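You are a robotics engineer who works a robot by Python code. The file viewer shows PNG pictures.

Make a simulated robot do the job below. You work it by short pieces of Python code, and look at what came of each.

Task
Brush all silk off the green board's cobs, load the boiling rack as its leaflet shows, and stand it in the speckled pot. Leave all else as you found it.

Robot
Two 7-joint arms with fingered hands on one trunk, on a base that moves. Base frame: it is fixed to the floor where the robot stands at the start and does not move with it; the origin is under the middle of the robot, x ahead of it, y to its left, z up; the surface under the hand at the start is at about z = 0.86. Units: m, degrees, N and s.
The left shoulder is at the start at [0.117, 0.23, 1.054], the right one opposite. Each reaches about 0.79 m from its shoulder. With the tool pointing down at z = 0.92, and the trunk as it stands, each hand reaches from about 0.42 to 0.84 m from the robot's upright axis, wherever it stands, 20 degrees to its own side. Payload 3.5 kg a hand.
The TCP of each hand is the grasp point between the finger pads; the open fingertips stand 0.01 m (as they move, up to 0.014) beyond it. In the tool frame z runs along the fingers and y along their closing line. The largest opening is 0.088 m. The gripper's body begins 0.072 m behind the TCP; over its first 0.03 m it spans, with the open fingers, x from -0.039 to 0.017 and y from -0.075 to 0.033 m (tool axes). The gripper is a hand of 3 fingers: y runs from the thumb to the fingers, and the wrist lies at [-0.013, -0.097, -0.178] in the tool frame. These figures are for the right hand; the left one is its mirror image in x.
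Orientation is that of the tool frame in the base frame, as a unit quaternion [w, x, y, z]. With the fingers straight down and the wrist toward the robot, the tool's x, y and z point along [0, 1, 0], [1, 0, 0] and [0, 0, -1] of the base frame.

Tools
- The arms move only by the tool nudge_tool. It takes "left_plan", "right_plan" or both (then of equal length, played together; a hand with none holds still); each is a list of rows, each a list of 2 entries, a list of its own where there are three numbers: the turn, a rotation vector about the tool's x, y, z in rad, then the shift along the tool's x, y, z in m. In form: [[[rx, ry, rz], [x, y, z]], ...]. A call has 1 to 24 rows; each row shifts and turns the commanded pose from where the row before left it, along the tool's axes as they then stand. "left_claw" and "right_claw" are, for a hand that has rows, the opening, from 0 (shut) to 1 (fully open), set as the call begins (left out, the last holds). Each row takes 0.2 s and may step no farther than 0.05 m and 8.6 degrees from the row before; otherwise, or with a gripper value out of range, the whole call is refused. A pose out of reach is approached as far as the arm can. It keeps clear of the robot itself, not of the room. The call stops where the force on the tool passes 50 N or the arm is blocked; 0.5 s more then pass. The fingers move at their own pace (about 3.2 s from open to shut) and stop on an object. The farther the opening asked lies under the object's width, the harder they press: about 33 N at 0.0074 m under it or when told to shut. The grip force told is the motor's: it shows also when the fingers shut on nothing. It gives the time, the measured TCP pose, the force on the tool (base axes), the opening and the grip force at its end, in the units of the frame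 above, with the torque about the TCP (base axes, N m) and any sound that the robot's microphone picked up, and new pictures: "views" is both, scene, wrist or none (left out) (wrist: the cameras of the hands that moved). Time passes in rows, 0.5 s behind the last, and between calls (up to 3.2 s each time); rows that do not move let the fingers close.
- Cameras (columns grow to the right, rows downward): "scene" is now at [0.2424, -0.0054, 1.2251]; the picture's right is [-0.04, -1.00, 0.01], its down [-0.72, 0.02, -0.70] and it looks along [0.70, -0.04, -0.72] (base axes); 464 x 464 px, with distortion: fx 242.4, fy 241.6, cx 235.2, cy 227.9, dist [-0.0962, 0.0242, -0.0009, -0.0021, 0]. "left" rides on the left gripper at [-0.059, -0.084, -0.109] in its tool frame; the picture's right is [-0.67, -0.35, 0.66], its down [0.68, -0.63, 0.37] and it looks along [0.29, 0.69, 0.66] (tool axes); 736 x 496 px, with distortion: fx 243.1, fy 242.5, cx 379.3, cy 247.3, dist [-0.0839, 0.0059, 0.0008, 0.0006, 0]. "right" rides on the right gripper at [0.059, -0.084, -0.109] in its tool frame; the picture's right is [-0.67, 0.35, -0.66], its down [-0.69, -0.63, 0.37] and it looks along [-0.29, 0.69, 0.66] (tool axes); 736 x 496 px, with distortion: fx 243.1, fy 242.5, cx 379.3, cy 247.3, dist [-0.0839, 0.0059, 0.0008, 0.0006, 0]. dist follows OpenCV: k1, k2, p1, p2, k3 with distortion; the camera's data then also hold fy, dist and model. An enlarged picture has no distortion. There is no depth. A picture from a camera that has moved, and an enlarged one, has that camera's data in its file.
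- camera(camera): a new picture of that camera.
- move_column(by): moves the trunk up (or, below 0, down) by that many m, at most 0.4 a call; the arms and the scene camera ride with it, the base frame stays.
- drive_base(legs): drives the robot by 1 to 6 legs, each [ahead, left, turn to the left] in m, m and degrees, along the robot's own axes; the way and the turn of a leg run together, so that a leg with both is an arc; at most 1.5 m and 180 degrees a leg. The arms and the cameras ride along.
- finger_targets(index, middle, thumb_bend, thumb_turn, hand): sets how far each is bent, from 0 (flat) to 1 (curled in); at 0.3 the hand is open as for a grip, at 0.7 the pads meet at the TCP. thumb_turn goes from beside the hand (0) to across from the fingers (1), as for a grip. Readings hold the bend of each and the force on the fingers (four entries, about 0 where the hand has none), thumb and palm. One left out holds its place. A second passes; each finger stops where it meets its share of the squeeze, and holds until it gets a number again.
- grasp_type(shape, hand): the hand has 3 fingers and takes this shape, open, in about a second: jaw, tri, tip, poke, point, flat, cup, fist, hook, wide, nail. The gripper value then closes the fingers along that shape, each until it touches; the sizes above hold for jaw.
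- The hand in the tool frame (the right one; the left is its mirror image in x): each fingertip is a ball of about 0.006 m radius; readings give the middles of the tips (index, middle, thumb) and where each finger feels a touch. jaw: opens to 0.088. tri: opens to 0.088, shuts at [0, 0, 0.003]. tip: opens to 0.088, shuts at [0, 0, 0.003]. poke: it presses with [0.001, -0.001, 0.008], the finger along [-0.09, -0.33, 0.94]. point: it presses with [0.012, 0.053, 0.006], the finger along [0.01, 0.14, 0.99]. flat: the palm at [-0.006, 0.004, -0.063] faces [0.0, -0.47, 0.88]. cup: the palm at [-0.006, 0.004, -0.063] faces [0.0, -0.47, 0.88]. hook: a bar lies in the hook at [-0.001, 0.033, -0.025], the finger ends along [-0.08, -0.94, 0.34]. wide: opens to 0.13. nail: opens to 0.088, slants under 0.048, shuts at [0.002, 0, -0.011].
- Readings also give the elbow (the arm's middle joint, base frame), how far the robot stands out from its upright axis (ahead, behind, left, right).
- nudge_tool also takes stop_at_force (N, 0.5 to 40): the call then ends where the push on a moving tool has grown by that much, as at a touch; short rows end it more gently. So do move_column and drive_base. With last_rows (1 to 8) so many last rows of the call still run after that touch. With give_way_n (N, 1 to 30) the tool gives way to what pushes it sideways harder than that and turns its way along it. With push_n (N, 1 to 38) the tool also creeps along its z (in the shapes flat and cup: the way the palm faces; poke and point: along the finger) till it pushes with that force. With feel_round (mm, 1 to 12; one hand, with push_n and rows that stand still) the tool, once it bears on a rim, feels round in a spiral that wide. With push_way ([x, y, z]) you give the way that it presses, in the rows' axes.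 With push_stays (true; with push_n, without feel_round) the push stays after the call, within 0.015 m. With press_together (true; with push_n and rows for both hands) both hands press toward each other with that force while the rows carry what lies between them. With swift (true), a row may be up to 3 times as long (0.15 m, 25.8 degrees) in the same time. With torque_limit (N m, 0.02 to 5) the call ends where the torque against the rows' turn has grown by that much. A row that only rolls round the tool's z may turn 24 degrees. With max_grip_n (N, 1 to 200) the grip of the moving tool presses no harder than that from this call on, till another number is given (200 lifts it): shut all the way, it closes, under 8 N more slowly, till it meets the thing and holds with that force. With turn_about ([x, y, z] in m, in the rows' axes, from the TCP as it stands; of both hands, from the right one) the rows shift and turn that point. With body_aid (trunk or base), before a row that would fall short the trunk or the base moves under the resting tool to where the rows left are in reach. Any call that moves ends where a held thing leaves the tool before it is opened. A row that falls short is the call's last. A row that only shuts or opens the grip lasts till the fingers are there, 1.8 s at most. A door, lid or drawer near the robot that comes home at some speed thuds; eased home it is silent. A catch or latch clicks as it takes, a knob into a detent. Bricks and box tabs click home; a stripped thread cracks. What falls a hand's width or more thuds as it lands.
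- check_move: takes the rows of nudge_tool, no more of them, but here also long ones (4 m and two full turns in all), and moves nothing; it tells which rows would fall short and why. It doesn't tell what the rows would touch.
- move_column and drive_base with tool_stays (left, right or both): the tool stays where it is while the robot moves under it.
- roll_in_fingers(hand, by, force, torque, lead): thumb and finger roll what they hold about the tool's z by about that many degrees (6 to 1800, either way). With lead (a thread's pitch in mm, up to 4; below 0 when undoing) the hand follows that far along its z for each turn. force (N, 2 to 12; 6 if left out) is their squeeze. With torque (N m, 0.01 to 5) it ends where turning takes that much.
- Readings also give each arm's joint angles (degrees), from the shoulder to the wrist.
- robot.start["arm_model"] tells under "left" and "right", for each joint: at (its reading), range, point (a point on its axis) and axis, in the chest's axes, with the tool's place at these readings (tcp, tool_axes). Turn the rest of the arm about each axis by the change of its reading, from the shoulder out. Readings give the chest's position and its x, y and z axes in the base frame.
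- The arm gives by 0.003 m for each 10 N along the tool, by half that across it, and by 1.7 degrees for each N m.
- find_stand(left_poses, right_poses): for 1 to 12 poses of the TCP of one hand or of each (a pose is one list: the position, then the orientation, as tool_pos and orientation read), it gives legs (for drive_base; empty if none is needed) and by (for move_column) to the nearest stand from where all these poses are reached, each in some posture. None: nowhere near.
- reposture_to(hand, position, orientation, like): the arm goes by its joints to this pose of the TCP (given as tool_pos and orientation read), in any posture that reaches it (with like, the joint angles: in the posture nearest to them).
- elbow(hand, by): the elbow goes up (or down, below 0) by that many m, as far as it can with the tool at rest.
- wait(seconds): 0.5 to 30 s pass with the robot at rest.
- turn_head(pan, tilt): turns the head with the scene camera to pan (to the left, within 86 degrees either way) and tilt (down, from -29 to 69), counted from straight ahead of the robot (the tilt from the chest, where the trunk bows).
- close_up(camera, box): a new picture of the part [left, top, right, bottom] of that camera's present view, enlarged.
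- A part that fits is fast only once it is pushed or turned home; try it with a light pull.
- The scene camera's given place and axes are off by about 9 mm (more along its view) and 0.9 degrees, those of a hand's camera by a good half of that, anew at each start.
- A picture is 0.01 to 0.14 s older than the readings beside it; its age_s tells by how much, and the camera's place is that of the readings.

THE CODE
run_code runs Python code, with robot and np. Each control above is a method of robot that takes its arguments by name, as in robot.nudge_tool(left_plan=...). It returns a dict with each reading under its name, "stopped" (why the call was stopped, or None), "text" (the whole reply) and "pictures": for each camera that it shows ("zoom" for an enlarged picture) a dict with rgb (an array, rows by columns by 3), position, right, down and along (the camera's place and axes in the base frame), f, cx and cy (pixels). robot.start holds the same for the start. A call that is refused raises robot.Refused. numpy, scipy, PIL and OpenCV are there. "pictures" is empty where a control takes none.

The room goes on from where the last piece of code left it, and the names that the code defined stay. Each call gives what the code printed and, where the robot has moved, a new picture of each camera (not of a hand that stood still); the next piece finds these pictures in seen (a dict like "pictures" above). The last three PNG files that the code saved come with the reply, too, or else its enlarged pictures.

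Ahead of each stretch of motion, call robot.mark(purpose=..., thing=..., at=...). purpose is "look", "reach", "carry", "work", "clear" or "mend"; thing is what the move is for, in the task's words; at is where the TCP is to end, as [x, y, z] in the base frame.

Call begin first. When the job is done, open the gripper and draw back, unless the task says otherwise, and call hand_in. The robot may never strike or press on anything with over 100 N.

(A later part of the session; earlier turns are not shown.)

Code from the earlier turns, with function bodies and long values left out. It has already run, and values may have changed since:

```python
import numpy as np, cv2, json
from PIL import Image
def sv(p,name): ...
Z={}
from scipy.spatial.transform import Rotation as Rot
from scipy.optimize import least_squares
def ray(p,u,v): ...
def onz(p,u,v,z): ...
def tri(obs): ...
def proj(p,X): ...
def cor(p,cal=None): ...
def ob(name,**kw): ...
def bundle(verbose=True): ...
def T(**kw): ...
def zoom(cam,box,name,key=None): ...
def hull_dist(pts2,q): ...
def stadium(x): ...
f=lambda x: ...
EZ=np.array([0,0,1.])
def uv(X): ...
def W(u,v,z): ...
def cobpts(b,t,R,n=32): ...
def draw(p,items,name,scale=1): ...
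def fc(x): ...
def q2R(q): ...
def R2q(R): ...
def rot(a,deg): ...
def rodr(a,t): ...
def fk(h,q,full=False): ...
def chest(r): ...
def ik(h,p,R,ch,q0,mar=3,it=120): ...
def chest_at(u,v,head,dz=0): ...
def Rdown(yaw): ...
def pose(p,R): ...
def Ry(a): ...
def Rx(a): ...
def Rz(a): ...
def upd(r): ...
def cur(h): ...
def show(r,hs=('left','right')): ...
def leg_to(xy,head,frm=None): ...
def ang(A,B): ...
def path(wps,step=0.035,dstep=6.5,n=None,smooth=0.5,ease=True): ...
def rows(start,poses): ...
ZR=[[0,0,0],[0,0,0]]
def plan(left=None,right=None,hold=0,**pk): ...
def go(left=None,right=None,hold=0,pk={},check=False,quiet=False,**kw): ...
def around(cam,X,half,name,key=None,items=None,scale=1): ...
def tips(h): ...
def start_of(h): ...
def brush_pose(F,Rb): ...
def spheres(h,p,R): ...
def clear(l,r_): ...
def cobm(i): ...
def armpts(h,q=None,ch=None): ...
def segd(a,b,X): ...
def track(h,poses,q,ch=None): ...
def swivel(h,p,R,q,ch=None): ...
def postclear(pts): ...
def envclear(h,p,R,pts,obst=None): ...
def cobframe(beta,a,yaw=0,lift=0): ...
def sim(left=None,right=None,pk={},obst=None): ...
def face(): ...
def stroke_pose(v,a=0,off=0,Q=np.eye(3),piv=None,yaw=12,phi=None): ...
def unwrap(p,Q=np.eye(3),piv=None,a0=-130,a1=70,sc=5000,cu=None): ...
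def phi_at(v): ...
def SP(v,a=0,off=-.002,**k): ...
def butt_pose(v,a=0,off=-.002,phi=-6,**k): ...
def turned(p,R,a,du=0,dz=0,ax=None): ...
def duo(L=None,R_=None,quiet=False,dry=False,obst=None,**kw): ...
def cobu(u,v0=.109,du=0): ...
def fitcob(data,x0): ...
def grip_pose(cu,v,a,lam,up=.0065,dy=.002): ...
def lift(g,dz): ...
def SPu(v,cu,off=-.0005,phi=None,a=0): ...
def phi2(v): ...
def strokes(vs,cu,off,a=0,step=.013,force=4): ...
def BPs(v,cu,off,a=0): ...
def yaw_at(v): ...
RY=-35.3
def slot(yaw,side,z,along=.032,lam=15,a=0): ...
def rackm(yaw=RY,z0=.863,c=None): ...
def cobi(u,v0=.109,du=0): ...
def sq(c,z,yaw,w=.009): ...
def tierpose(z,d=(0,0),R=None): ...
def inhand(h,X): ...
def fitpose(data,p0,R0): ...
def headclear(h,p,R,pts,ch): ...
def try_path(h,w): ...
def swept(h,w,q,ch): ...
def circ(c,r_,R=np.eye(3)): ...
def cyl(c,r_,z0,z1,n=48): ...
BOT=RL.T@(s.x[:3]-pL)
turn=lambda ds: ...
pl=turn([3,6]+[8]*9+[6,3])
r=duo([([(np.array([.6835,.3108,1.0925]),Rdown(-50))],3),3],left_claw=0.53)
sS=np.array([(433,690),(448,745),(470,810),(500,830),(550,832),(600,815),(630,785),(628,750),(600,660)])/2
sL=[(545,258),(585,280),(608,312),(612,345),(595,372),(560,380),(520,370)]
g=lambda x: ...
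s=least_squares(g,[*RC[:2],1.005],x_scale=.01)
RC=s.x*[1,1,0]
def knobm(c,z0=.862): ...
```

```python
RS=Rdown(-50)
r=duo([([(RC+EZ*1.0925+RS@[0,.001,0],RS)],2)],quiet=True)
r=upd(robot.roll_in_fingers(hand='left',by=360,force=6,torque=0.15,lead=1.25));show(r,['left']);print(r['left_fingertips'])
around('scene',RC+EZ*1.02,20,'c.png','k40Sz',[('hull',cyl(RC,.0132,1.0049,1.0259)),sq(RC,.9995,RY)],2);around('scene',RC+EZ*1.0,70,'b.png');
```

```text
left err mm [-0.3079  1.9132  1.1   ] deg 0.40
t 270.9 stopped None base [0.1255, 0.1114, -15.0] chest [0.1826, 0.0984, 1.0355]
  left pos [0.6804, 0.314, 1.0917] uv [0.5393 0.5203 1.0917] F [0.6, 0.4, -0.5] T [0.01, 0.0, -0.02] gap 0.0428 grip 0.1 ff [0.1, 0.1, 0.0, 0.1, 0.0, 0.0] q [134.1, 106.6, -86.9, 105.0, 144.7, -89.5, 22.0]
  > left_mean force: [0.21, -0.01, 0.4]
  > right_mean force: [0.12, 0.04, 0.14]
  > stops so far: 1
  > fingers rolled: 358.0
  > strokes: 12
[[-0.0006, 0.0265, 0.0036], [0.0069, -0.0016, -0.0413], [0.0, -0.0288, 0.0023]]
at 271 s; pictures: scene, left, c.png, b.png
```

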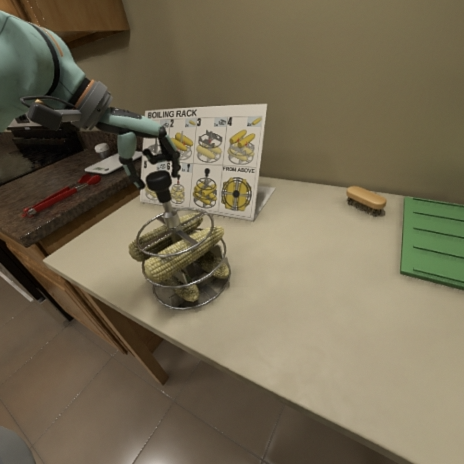

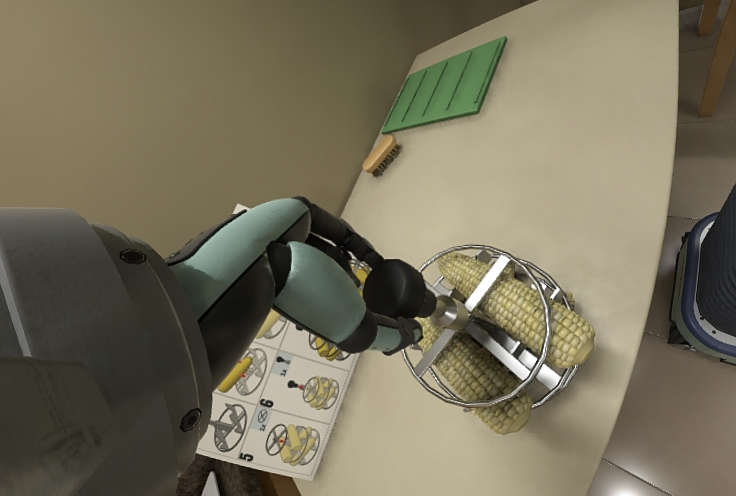

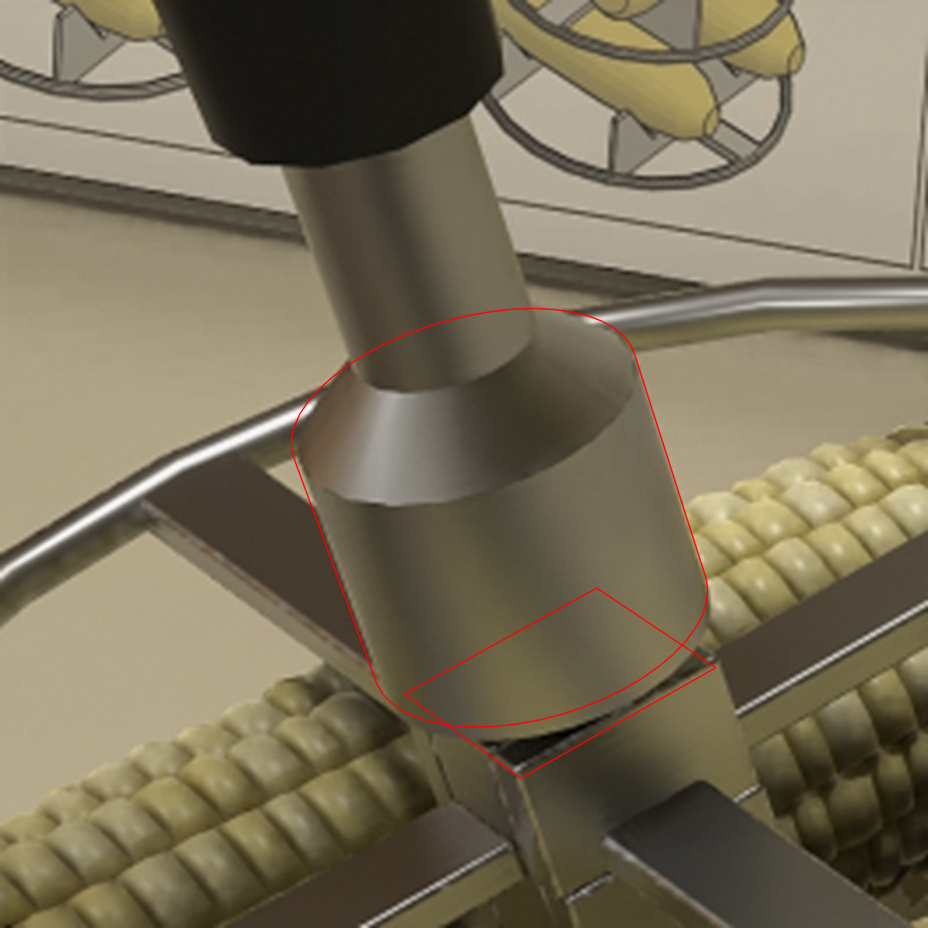

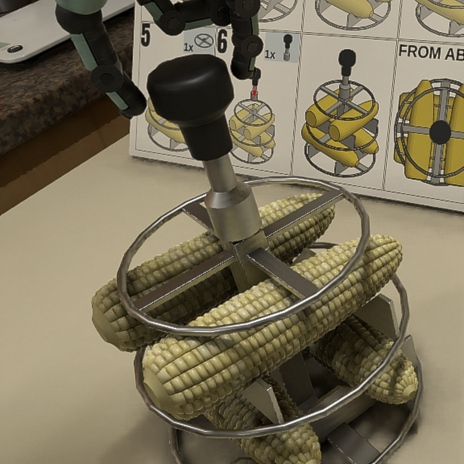

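```python
r=upd(robot.roll_in_fingers(hand='left',by=800,force=6,torque=0.15,lead=1.5));show(r,['left']);print(r['left_fingertips'],r['left_orientation'])
around('scene',RC+EZ*1.02,20,'c.png','k41Sz',[('hull',cyl(RC,.0132,1.0,1.021)),sq(RC,.9995,RY)],2);around('scene',RC+EZ*1.0,70,'b.png');
```

```text
t 320.5 stopped None base [0.1255, 0.1114, -15.0] chest [0.1826, 0.0984, 1.0355]
  left pos [0.681, 0.3139, 1.0888] uv [0.5399 0.5204 1.0888] F [0.6, 0.6, -0.8] T [0.02, 0.0, -0.01] gap 0.0429 grip 0.1 ff [0.0, 0.0, 0.0, 0.0, 0.0, 0.1] q [133.7, 106.8, -86.9, 105.3, 144.6, -89.0, 21.5]
  > left_mean force: [-0.25, 0.04, 0.38]
  > right_mean force: [-0.03, -0.1, -0.05]
  > stops so far: 1
  > fingers rolled: 801.0
  > strokes: 24
[[-0.0021, 0.0267, 0.0033], [0.007, -0.0028, -0.044], [0.001, -0.0279, 0.0027]] [0.001, 0.94, 0.342, 0.001]
at 320 s; pictures: scene, c.png, b.png
```

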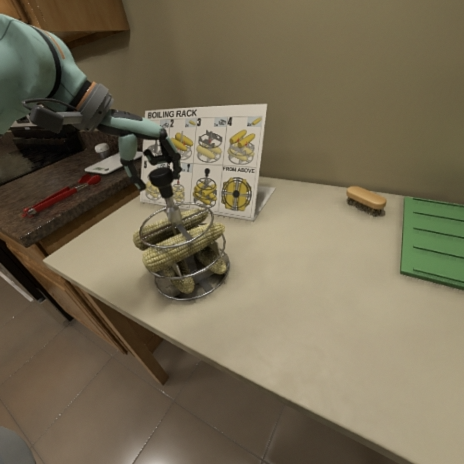

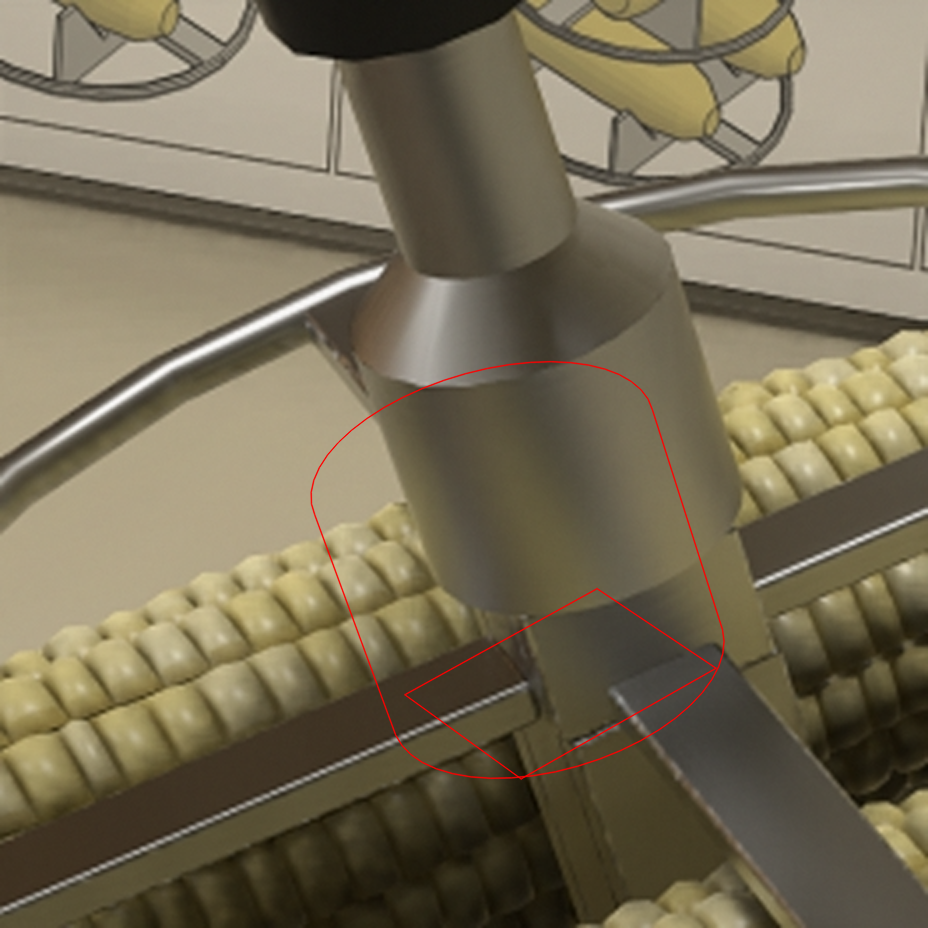

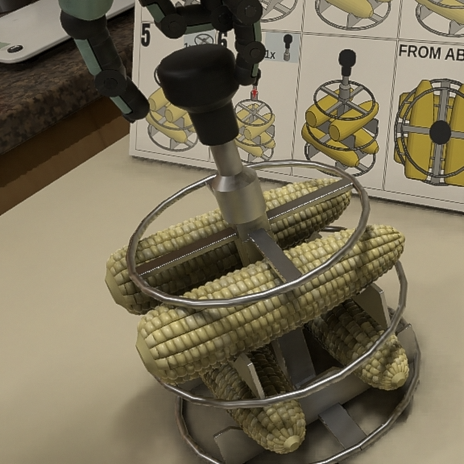

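```python
around('left',RC+EZ*1.06,80,'a.png','k42L',knobm(RC,1.0)+[('pts',tips('left'))]);around('scene',RC+EZ*1.06,40,'b.png','k42S',knobm(RC,1.0)+[('pts',tips('left'))],2);
```

```text
at 320 s; pictures: a.png, b.png
```

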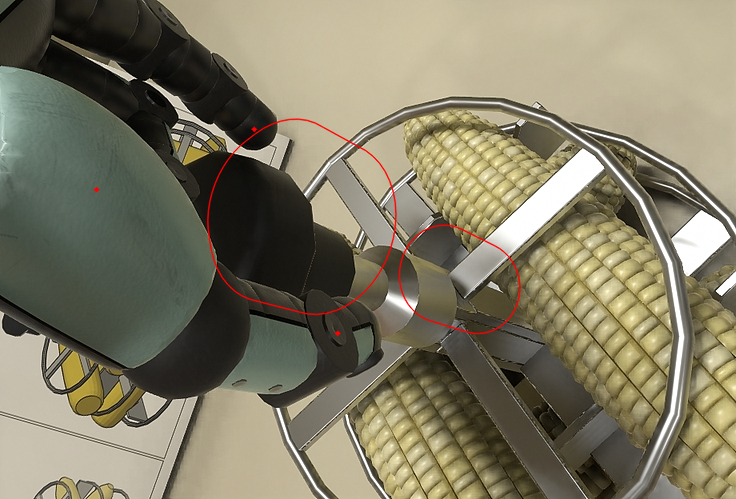

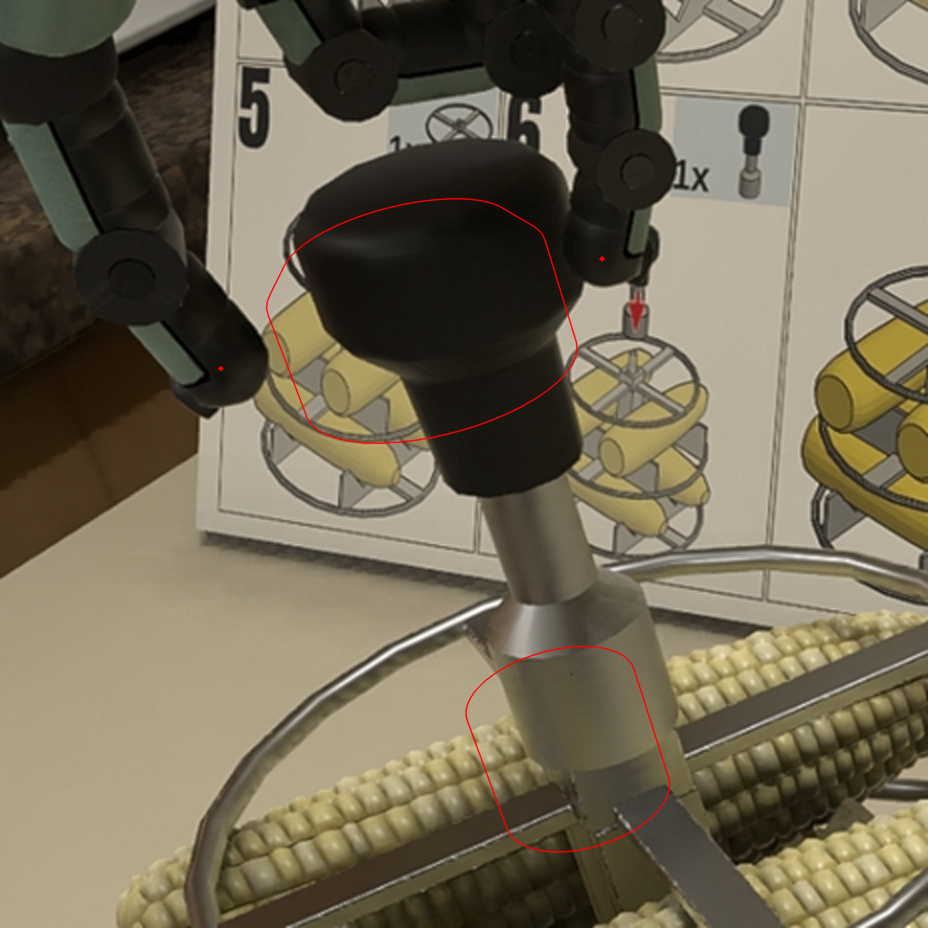

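```python
sS=np.array([(352,335),(385,430),(440,585),(480,610),(550,616),(640,595),(710,555),(740,510),(730,450),(670,260)])/2
sL=[(390,247),(420,258),(445,270),(457,298),(453,325),(438,342),(418,348),(390,343)]
g=lambda x:np.r_[hull_dist(proj(cor(Z['k41Sz']),cyl(x,.0132,x[2],x[2]+.021)),sS)/Z['k41Sz']['f']*450,hull_dist(proj(cor(Z['k42L']),cyl(x,.0132,x[2],x[2]+.021)),sL)/Z['k42L']['f']*220]
s=least_squares(g,[.69,.32,1.0],x_scale=.01);print(s.x,np.abs(s.fun).max())
RC=s.x*[1,1,0];KZ=s.x[2]
pL,RL=cur('left');RS=Rdown(-5)
GK=(RC+EZ*(KZ+.0865)+RS@[-.0015,.0005,0],RS)
L=[([(pL+EZ*.028,RL),lift(GK,.032)],10)];duo(L,dry=True,obst=[(RC+EZ*1.0,.005)])
robot.mark(purpose='reach',thing='knob, with a full grip to snug it and lift the rack',at=GK[0].tolist())
r=duo(L,quiet=True)
r=upd(robot.grasp_type(shape='jaw',hand='left'))
r=duo([([GK],5)],left_claw=0.58);print(GK[1].T@(RC-cur('left')[0]*[1,1,0]))
around('left',RC+EZ*1.06,80,'a.png','k43L',knobm(RC,KZ)+[('pts',tips('left'))]);around('scene',RC+EZ*1.06,40,'b.png','k43S',knobm(RC,KZ)+[('pts',tips('left'))],2);
```

```text
[0.6992 0.3191 1.0002] 1.1798265674638229
left 10 rows; clear cm [12, 13, 13, 13, 13, 13, 13, 13, 13, 13] post 0.17 end q [ 141.  100.  -88.  108.  127. -106.   81.]
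apart [551, 546, 535, 523, 512, 501, 490, 482, 477, 474] every row is in reach max row 0.014 6.3
left err mm [-0.6377 -0.1229 -0.3653] deg 0.29
left err mm [-0.6377 -1.1229  0.6347] deg 0.34
t 325.4 stopped None base [0.1255, 0.1114, -15.0] chest [0.1832, 0.0988, 1.0354]
  left pos [0.6989, 0.3164, 1.0873] uv [0.556  0.5286 1.0873] F [0.2, -0.3, -0.9] T [-0.04, 0.0, 0.03] gap 0.0506 grip 0.1 ff [0.0, 0.0, 0.0, 0.0, 0.1, 0.0] q [135.2, 102.4, -85.6, 112.9, 123.6, -102.4, 81.5]
  > left joints allow a turn about the tool's z of: [70.0, -80.0]
  > stops so far: 1
[0.0027 0.     0.    ]
at 325 s; pictures: scene, left, a.png, b.png
```

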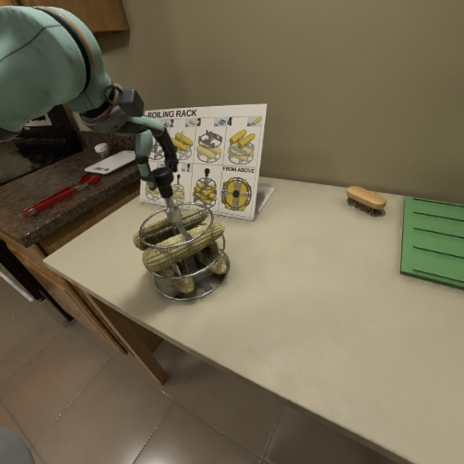

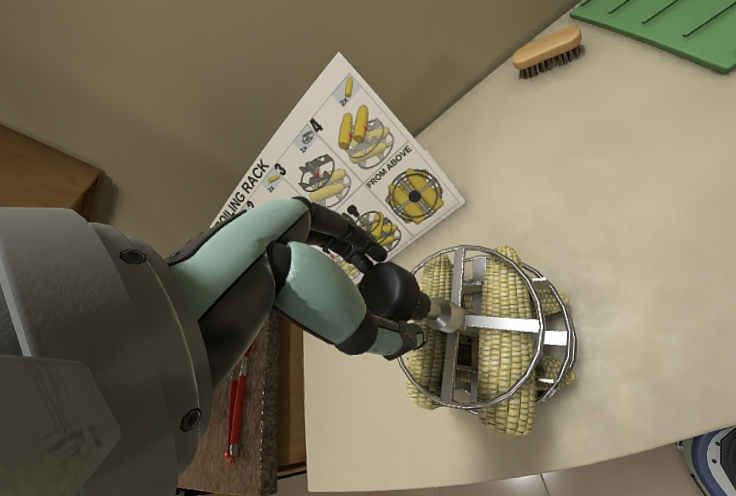

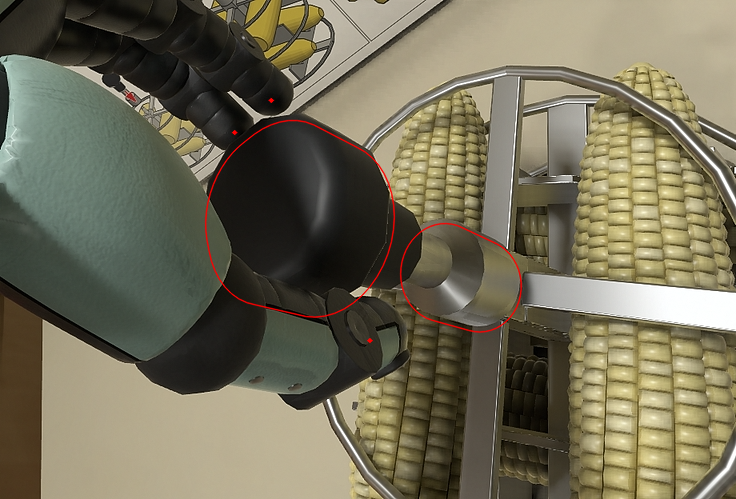

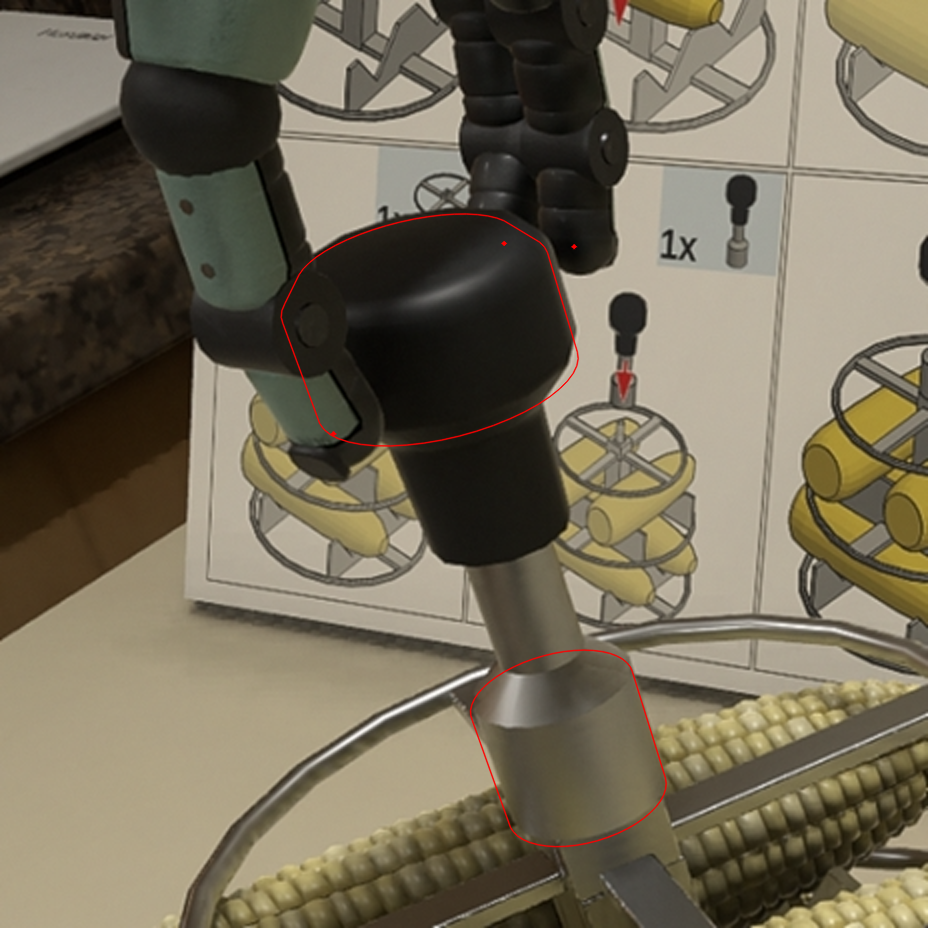

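```python
robot.mark(purpose='work',thing='snug the knob',at=GK[0].tolist())
r=duo([4],left_claw=0.0,max_grip_n=200)
r=upd(robot.nudge_tool(left_plan=[ZR]*3+turn([2]+[3]*12),push_n=10,torque_limit=0.45,turn_about=[.002,0,0]));show(r,['left'])
print(Rot.from_matrix(cur('left')[1]@Rdown(0).T).as_euler('ZYX',degrees=True))
around('left',RC+EZ*1.06,80,'a.png','k44L');around('scene',RC+EZ*1.06,40,'b.png','k44S',knobm(RC,KZ),2);
```

```text
left err mm [ 1.  -0.5  0.9] deg 0.29
t 327.4 stopped None base [0.1255, 0.1114, -15.0] chest [0.1828, 0.099, 1.0355]
  left pos [0.6999, 0.3159, 1.0882] uv [0.5571 0.5285 1.0882] F [-0.3, 1.2, 0.0] T [0.03, -0.01, 0.1] gap 0.0254 grip 33.1 ff [16.5, 11.1, 0.1, 0.0, 30.8, 0.0] q [135.2, 102.3, -85.6, 112.8, 123.7, -102.6, 81.6]
  > left_mean force: [0.05, -0.02, 0.26]
  > left_touch: [[-0.006, 0.0168, 0.0039], [0.0069, 0.0194, 0.0026], [-0.0009, -0.0174, 0.0033]]
  > right_mean force: [-0.15, 0.06, 0.2]
  > left joints allow a turn about the tool's z of: [70.0, -80.0]
  > stops so far: 1
t 331.3 stopped None base [0.1255, 0.1113, -15.0] chest [0.1815, 0.0977, 1.0337]
  left pos [0.697, 0.3169, 1.0861] uv [0.554  0.5285 1.0861] F [-0.4, -0.6, 9.5] T [0.01, -0.01, 0.38] gap 0.0247 grip 33.3 ff [16.9, 16.7, 0.1, 0.1, 34.9, 0.0] q [128.3, 105.5, -82.3, 104.5, 138.6, -88.1, 29.1]
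  > left_touch: [[-0.008, 0.0164, 0.0034], [0.0074, 0.0185, 0.003], [-0.0036, -0.0182, 0.0022]]
  > left joints allow a turn about the tool's z of: [30.0, -120.0]
  > stops so far: 1
[-41.9474  -0.14     0.3141]
at 331 s; pictures: scene, left, a.png, b.png
```

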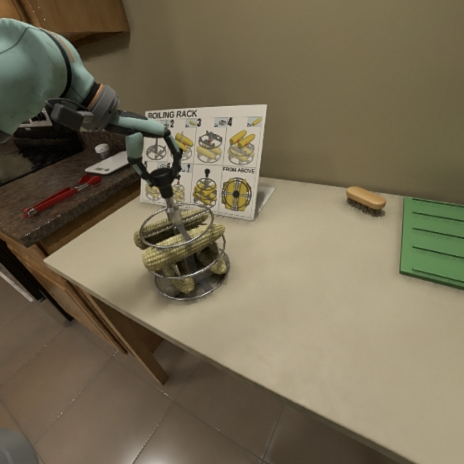

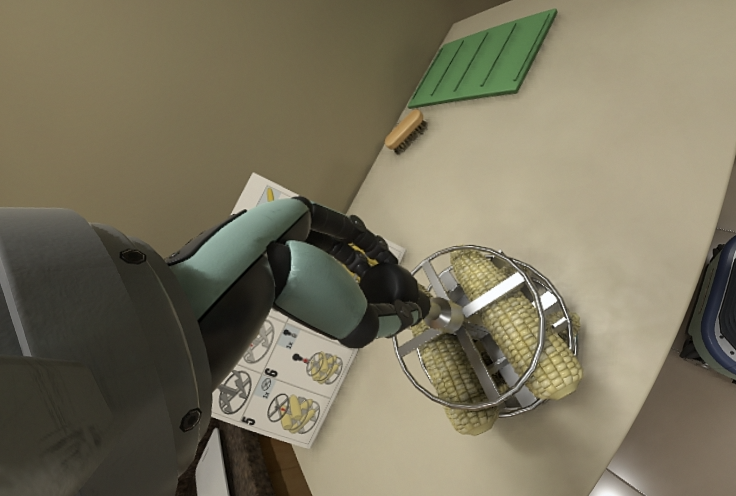

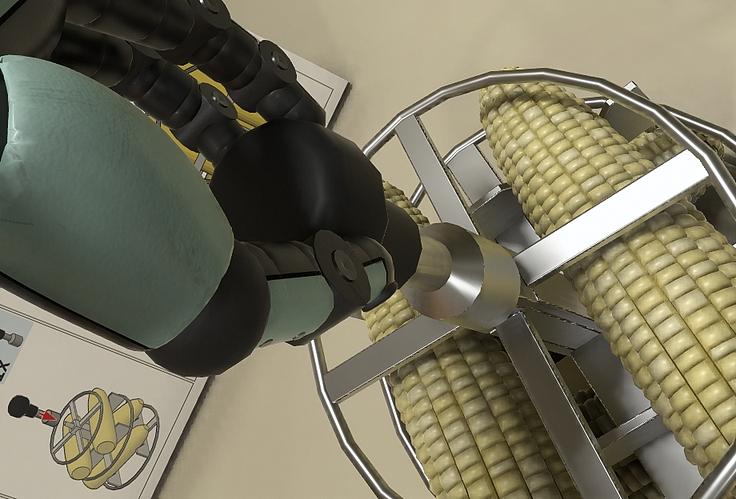

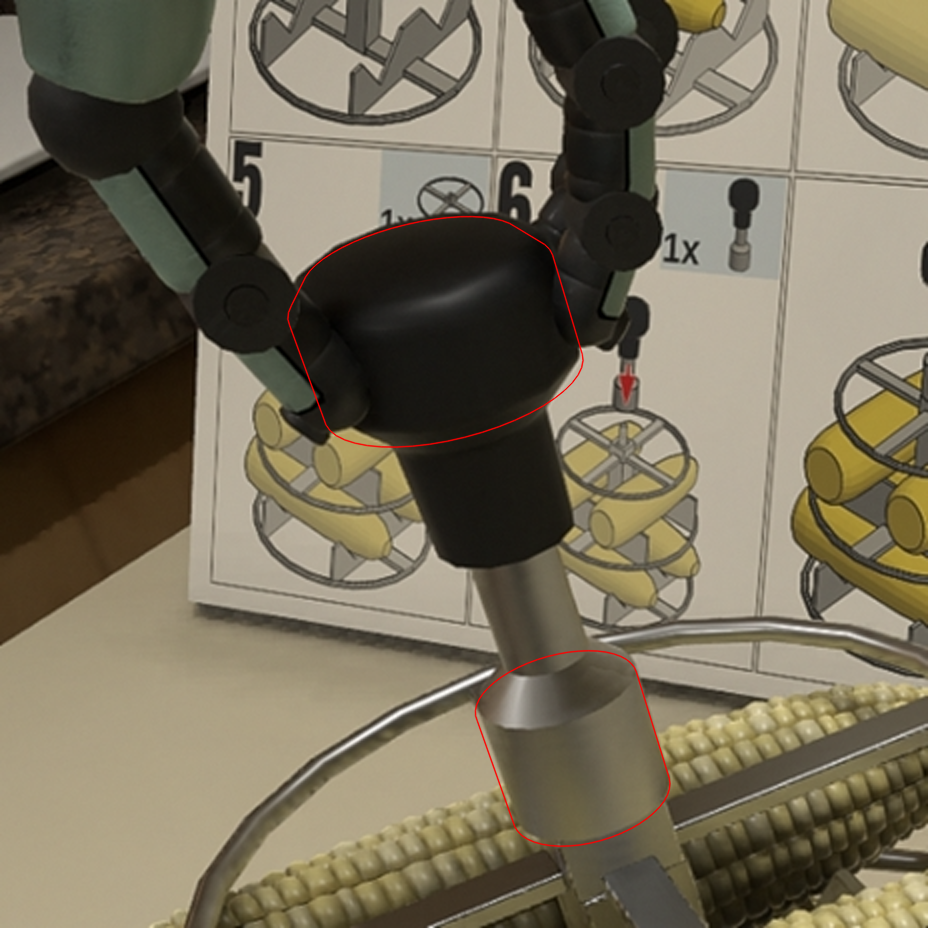

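```python
z1=around('scene',RC+EZ*1.07,22,None)
r=upd(robot.nudge_tool(left_plan=[ZR]+turn([2.5]*7)+[ZR]*2,push_n=10,torque_limit=0.25,turn_about=[.002,0,0]));show(r,['left'])
print(Rot.from_matrix(cur('left')[1]@Rdown(0).T).as_euler('ZYX',degrees=True),r['left_fingertips'])
z2=around('scene',RC+EZ*1.07,22,None)
gam=lambda a:(255*(a/255.)**.5).astype(np.uint8)
Image.fromarray(gam(np.concatenate([z1['rgb'],z2['rgb']],1))).save('a.png');Image.fromarray(gam(np.concatenate([Z['k43S']['rgb'],Z['k44S']['rgb']],1))).save('b.png')
```

```text
t 333.7 stopped stopped in row 10 (left hand): the held thing left the tool; the commanded pose is now the measured one base [0.1255, 0.1113, -15.1] chest [0.1823, 0.0996, 1.0337]
  left pos [0.6977, 0.3153, 1.0806] uv [0.5552 0.5272 1.0806] F [-0.9, -2.5, 0.2] T [0.0, -0.01, -0.02] gap 0.0002 grip 0.0 ff [0.1, 2.7, 0.0, 0.1, 0.1, 0.0] q [124.9, 103.9, -81.6, 98.4, 151.4, -90.0, 6.8]
  > left_mean force: [-2.47, -0.87, 0.91]
  > left_touch: [-, [0.0121, 0.0082, 0.0023], -]
  > right_mean force: [0.2, -0.21, -0.09]
  > left joints allow a turn about the tool's z of: [10.0, -140.0]
  > stops so far: 1
  > stopped in row 10 (left hand): the held thing left the tool; the commanded pose is now the measured one
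[-60.2037  -0.1403   0.0813] [[-0.0061, 0.0007, 0.0019], [0.0092, 0.0099, 0.0043], [0.0046, 0.0009, 0.0007]]
at 334 s; pictures: scene, left, a.png, b.png
```

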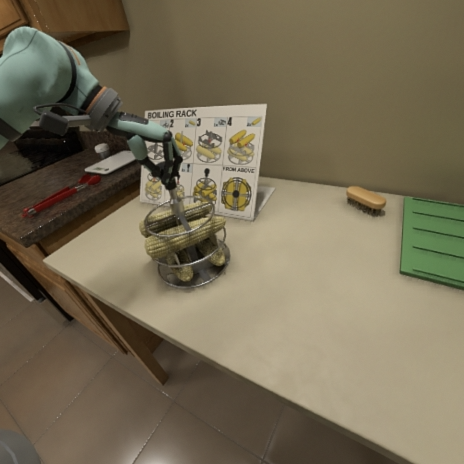

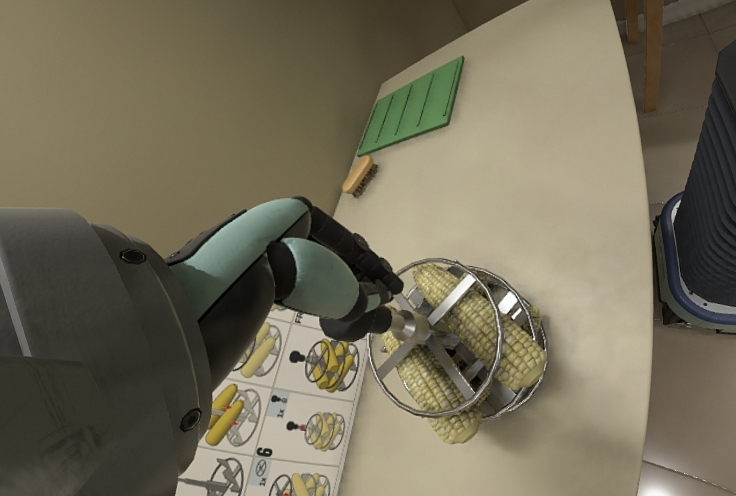

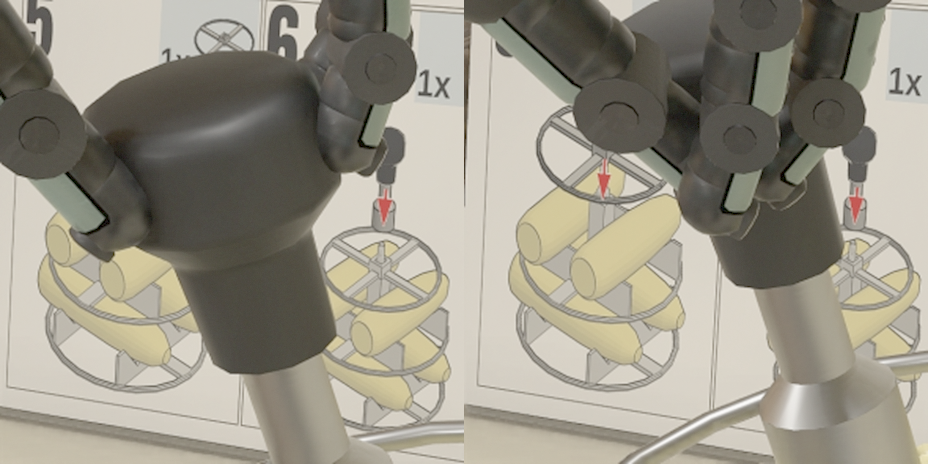

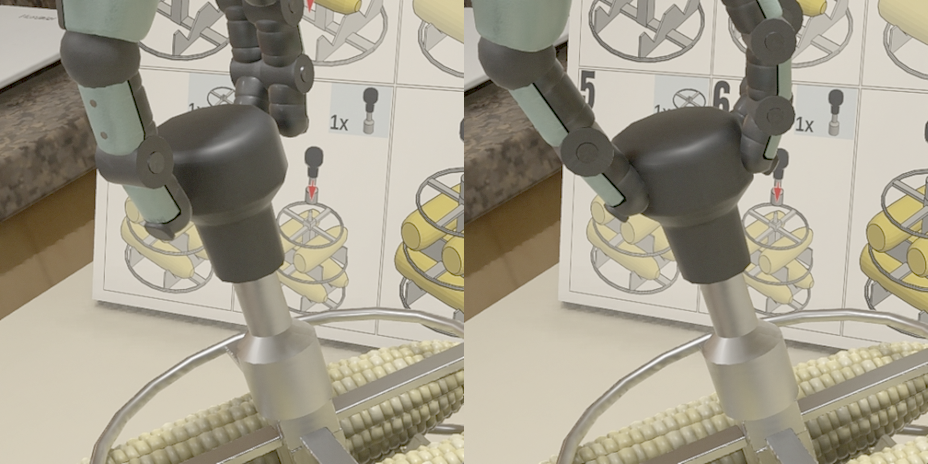

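```python
pL,RL=cur('left')
robot.mark(purpose='mend',thing='knob, after the fingers slipped off it',at=(pL+RL@[-.008,0,0]).tolist())
r=duo([([(pL+RL@[-.008,0,-.002],RL)],2),7],left_claw=0.66)
G0=np.array([.727,.327,0])
around('left',G0+EZ*1.0,115,'a.png','k45L',knobm(G0,KZ));around('scene',G0+EZ*1.05,36,'b.png','k45S',knobm(G0,KZ),2);z=around('scene',G0+EZ*.94,56,None,'r45S');draw(z,[],'c.png',2)
```

```text
left err mm [ 0.6473  0.9725 -1.2886] deg 0.28
t 335.6 stopped None base [0.1255, 0.1113, -15.0] chest [0.1824, 0.0981, 1.0338]
  left pos [0.6914, 0.3123, 1.0813] uv [0.5502 0.5223 1.0813] F [0.7, 0.1, 0.3] T [-0.03, 0.02, 0.01] gap 0.0567 grip 0.0 ff [0.0, 0.0, 0.0, 0.0, 0.1, 0.0] q [125.2, 104.4, -81.2, 100.0, 151.2, -90.0, 8.3]
  > left_mean force: [-0.26, 0.05, 0.13]
  > right_mean force: [-0.12, -0.18, -0.07]
  > left joints allow a turn about the tool's z of: [10.0, -130.0]
  > stops so far: 1
at 336 s; pictures: scene, left, a.png, b.png, c.png
```

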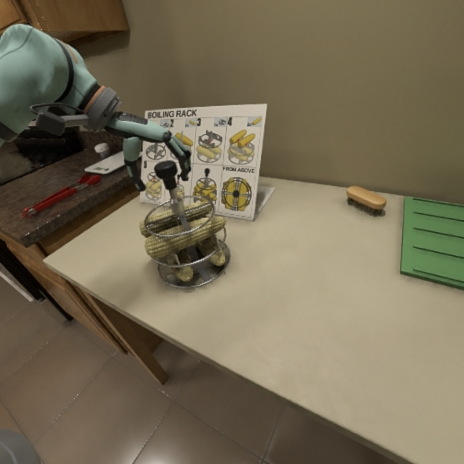

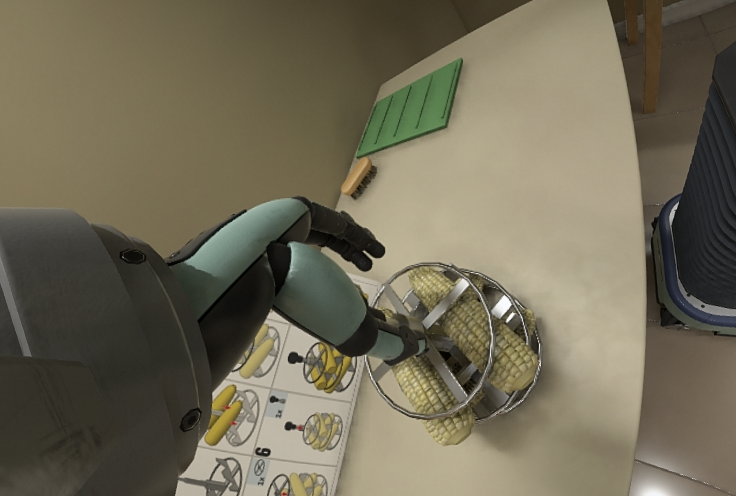

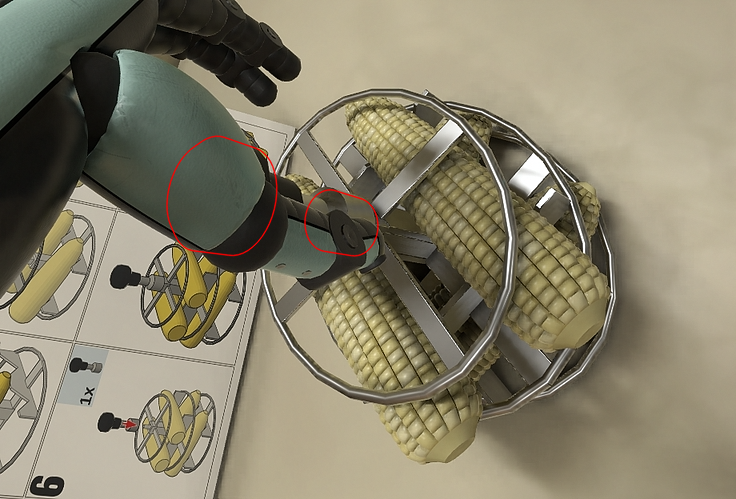

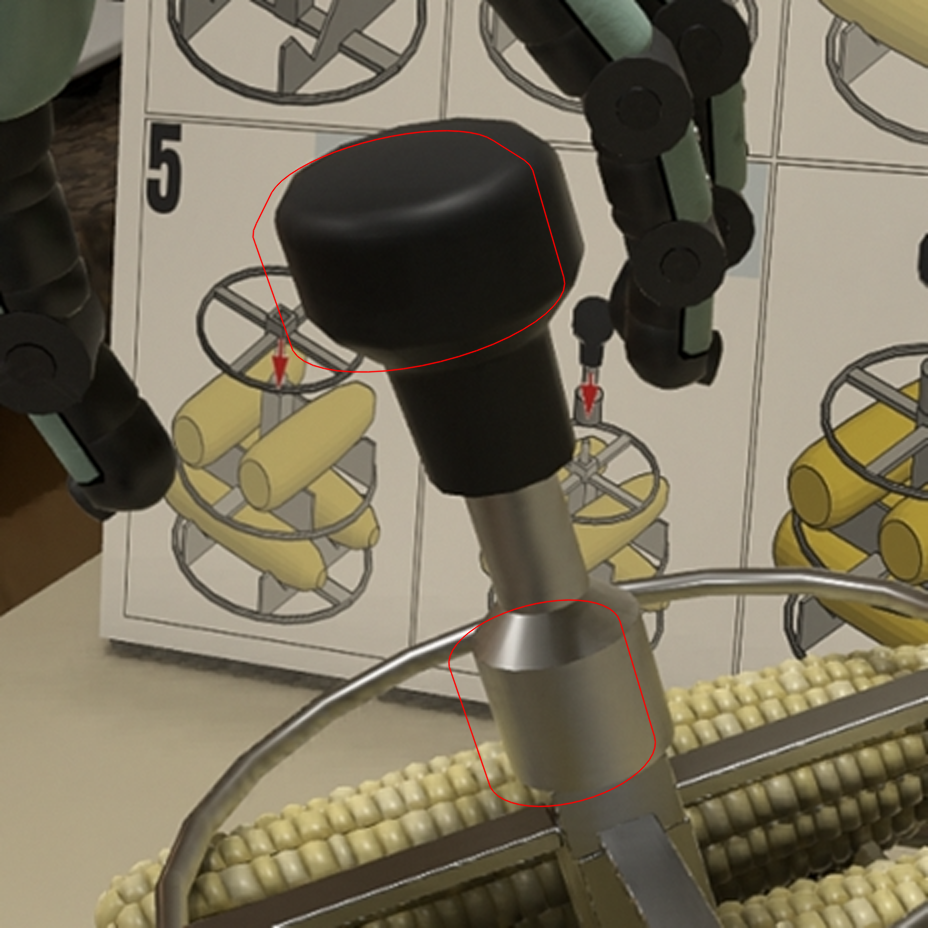

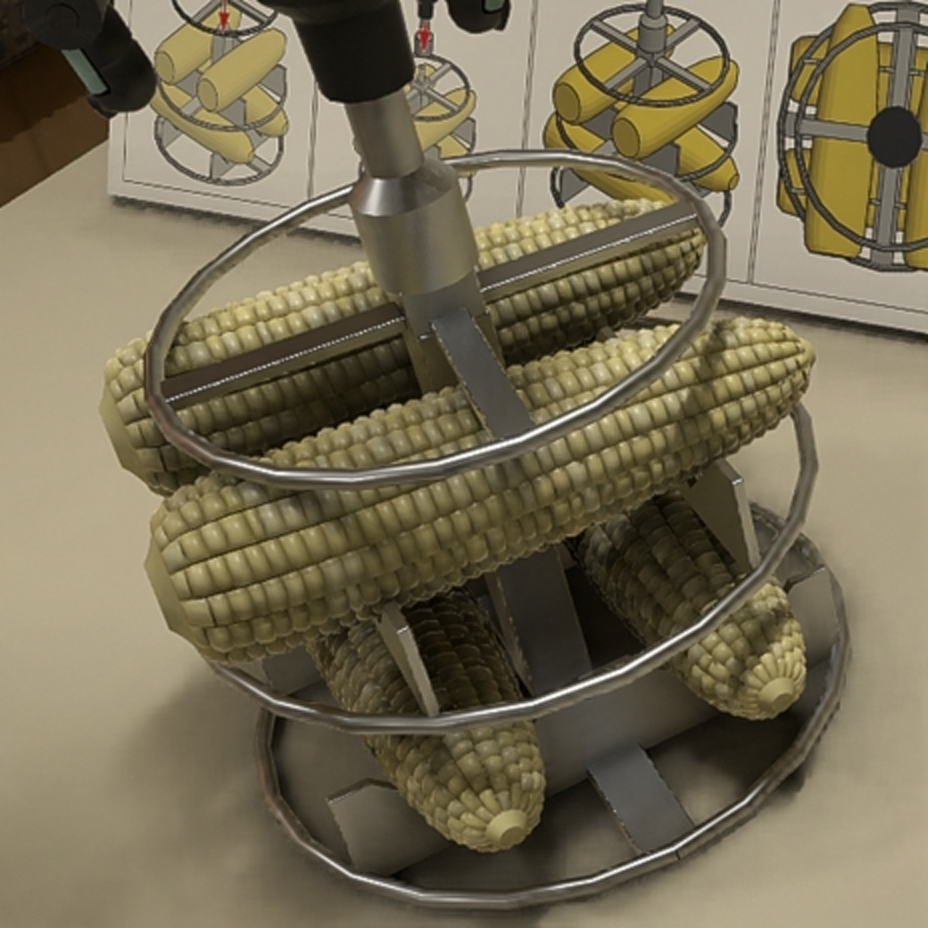

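```python
sS=np.array([(473,640),(490,700),(514,770),(540,789),(585,791),(630,778),(662,755),(671,728),(660,680),(640,610)])/2
g=lambda x:hull_dist(proj(cor(Z['k45S']),cyl(x,.0132,KZ,KZ+.021)),sS)
s=least_squares(g,[.73,.327],x_scale=.01);RC=np.array([*s.x,0]);print(RC,np.abs(s.fun).max())
pL,RL=cur('left');o=Rdown(-60).T@(RC-pL*[1,1,0]);print(o)
def kpose(yaw,ox,oy,z): R=Rdown(yaw);return RC+EZ*z-R@[ox,oy,0],R
wl=[kpose(-53,o[0]*.66,0,1.076),kpose(-42,o[0]*.3,0,1.069),kpose(-30,.001,-.0005,1.063),kpose(-24,.001,-.0005,KZ+.0595)]
robot.mark(purpose='reach',thing='loaded rack, by the neck of its knob',at=wl[-1][0].tolist())
duo([(wl,9)],dry=True,obst=[(RC+EZ*1.0,.005)])
r=duo([(wl,9)]);print(Rdown(-24).T@(RC-cur('left')[0]*[1,1,0]))
around('left',RC+EZ*1.06,90,'a.png','k46L',knobm(RC,KZ)+[('pts',tips('left'))]);around('scene',RC+EZ*1.06,40,'b.png','k46S',knobm(RC,KZ)+[('pts',tips('left'))],2);
```

```text
[0.7307 0.3248 0.    ] 2.16950300057772
[0.0403 0.0088 0.    ]
left 9 rows; clear cm [10, 10, 9, 9, 8, 8, 8, 8, 8] post 0.126 end q [125. 103. -85. 105. 124. -85.  47.]
apart [558, 560, 553, 547, 541, 535, 528, 523, 521] every row is in reach max row 0.01 5.2
left err mm [-0.6285  0.7727  1.2347] deg 0.26
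t 337.8 stopped None base [0.1255, 0.1114, -15.0] chest [0.1824, 0.0981, 1.0338]
  left pos [0.7301, 0.3245, 1.0609] uv [0.5828 0.5466 1.0609] F [0.0, 0.3, -0.7] T [0.01, -0.04, -0.01] gap 0.0567 grip 0.0 ff [0.0, 0.0, 0.0, 0.0, 0.1, 0.0] q [123.9, 103.7, -82.0, 106.0, 124.5, -85.4, 47.9]
  > left joints allow a turn about the tool's z of: [50.0, -110.0]
  > stops so far: 1
[0.0005 0.0004 0.    ]
at 338 s; pictures: scene, left, a.png, b.png
```

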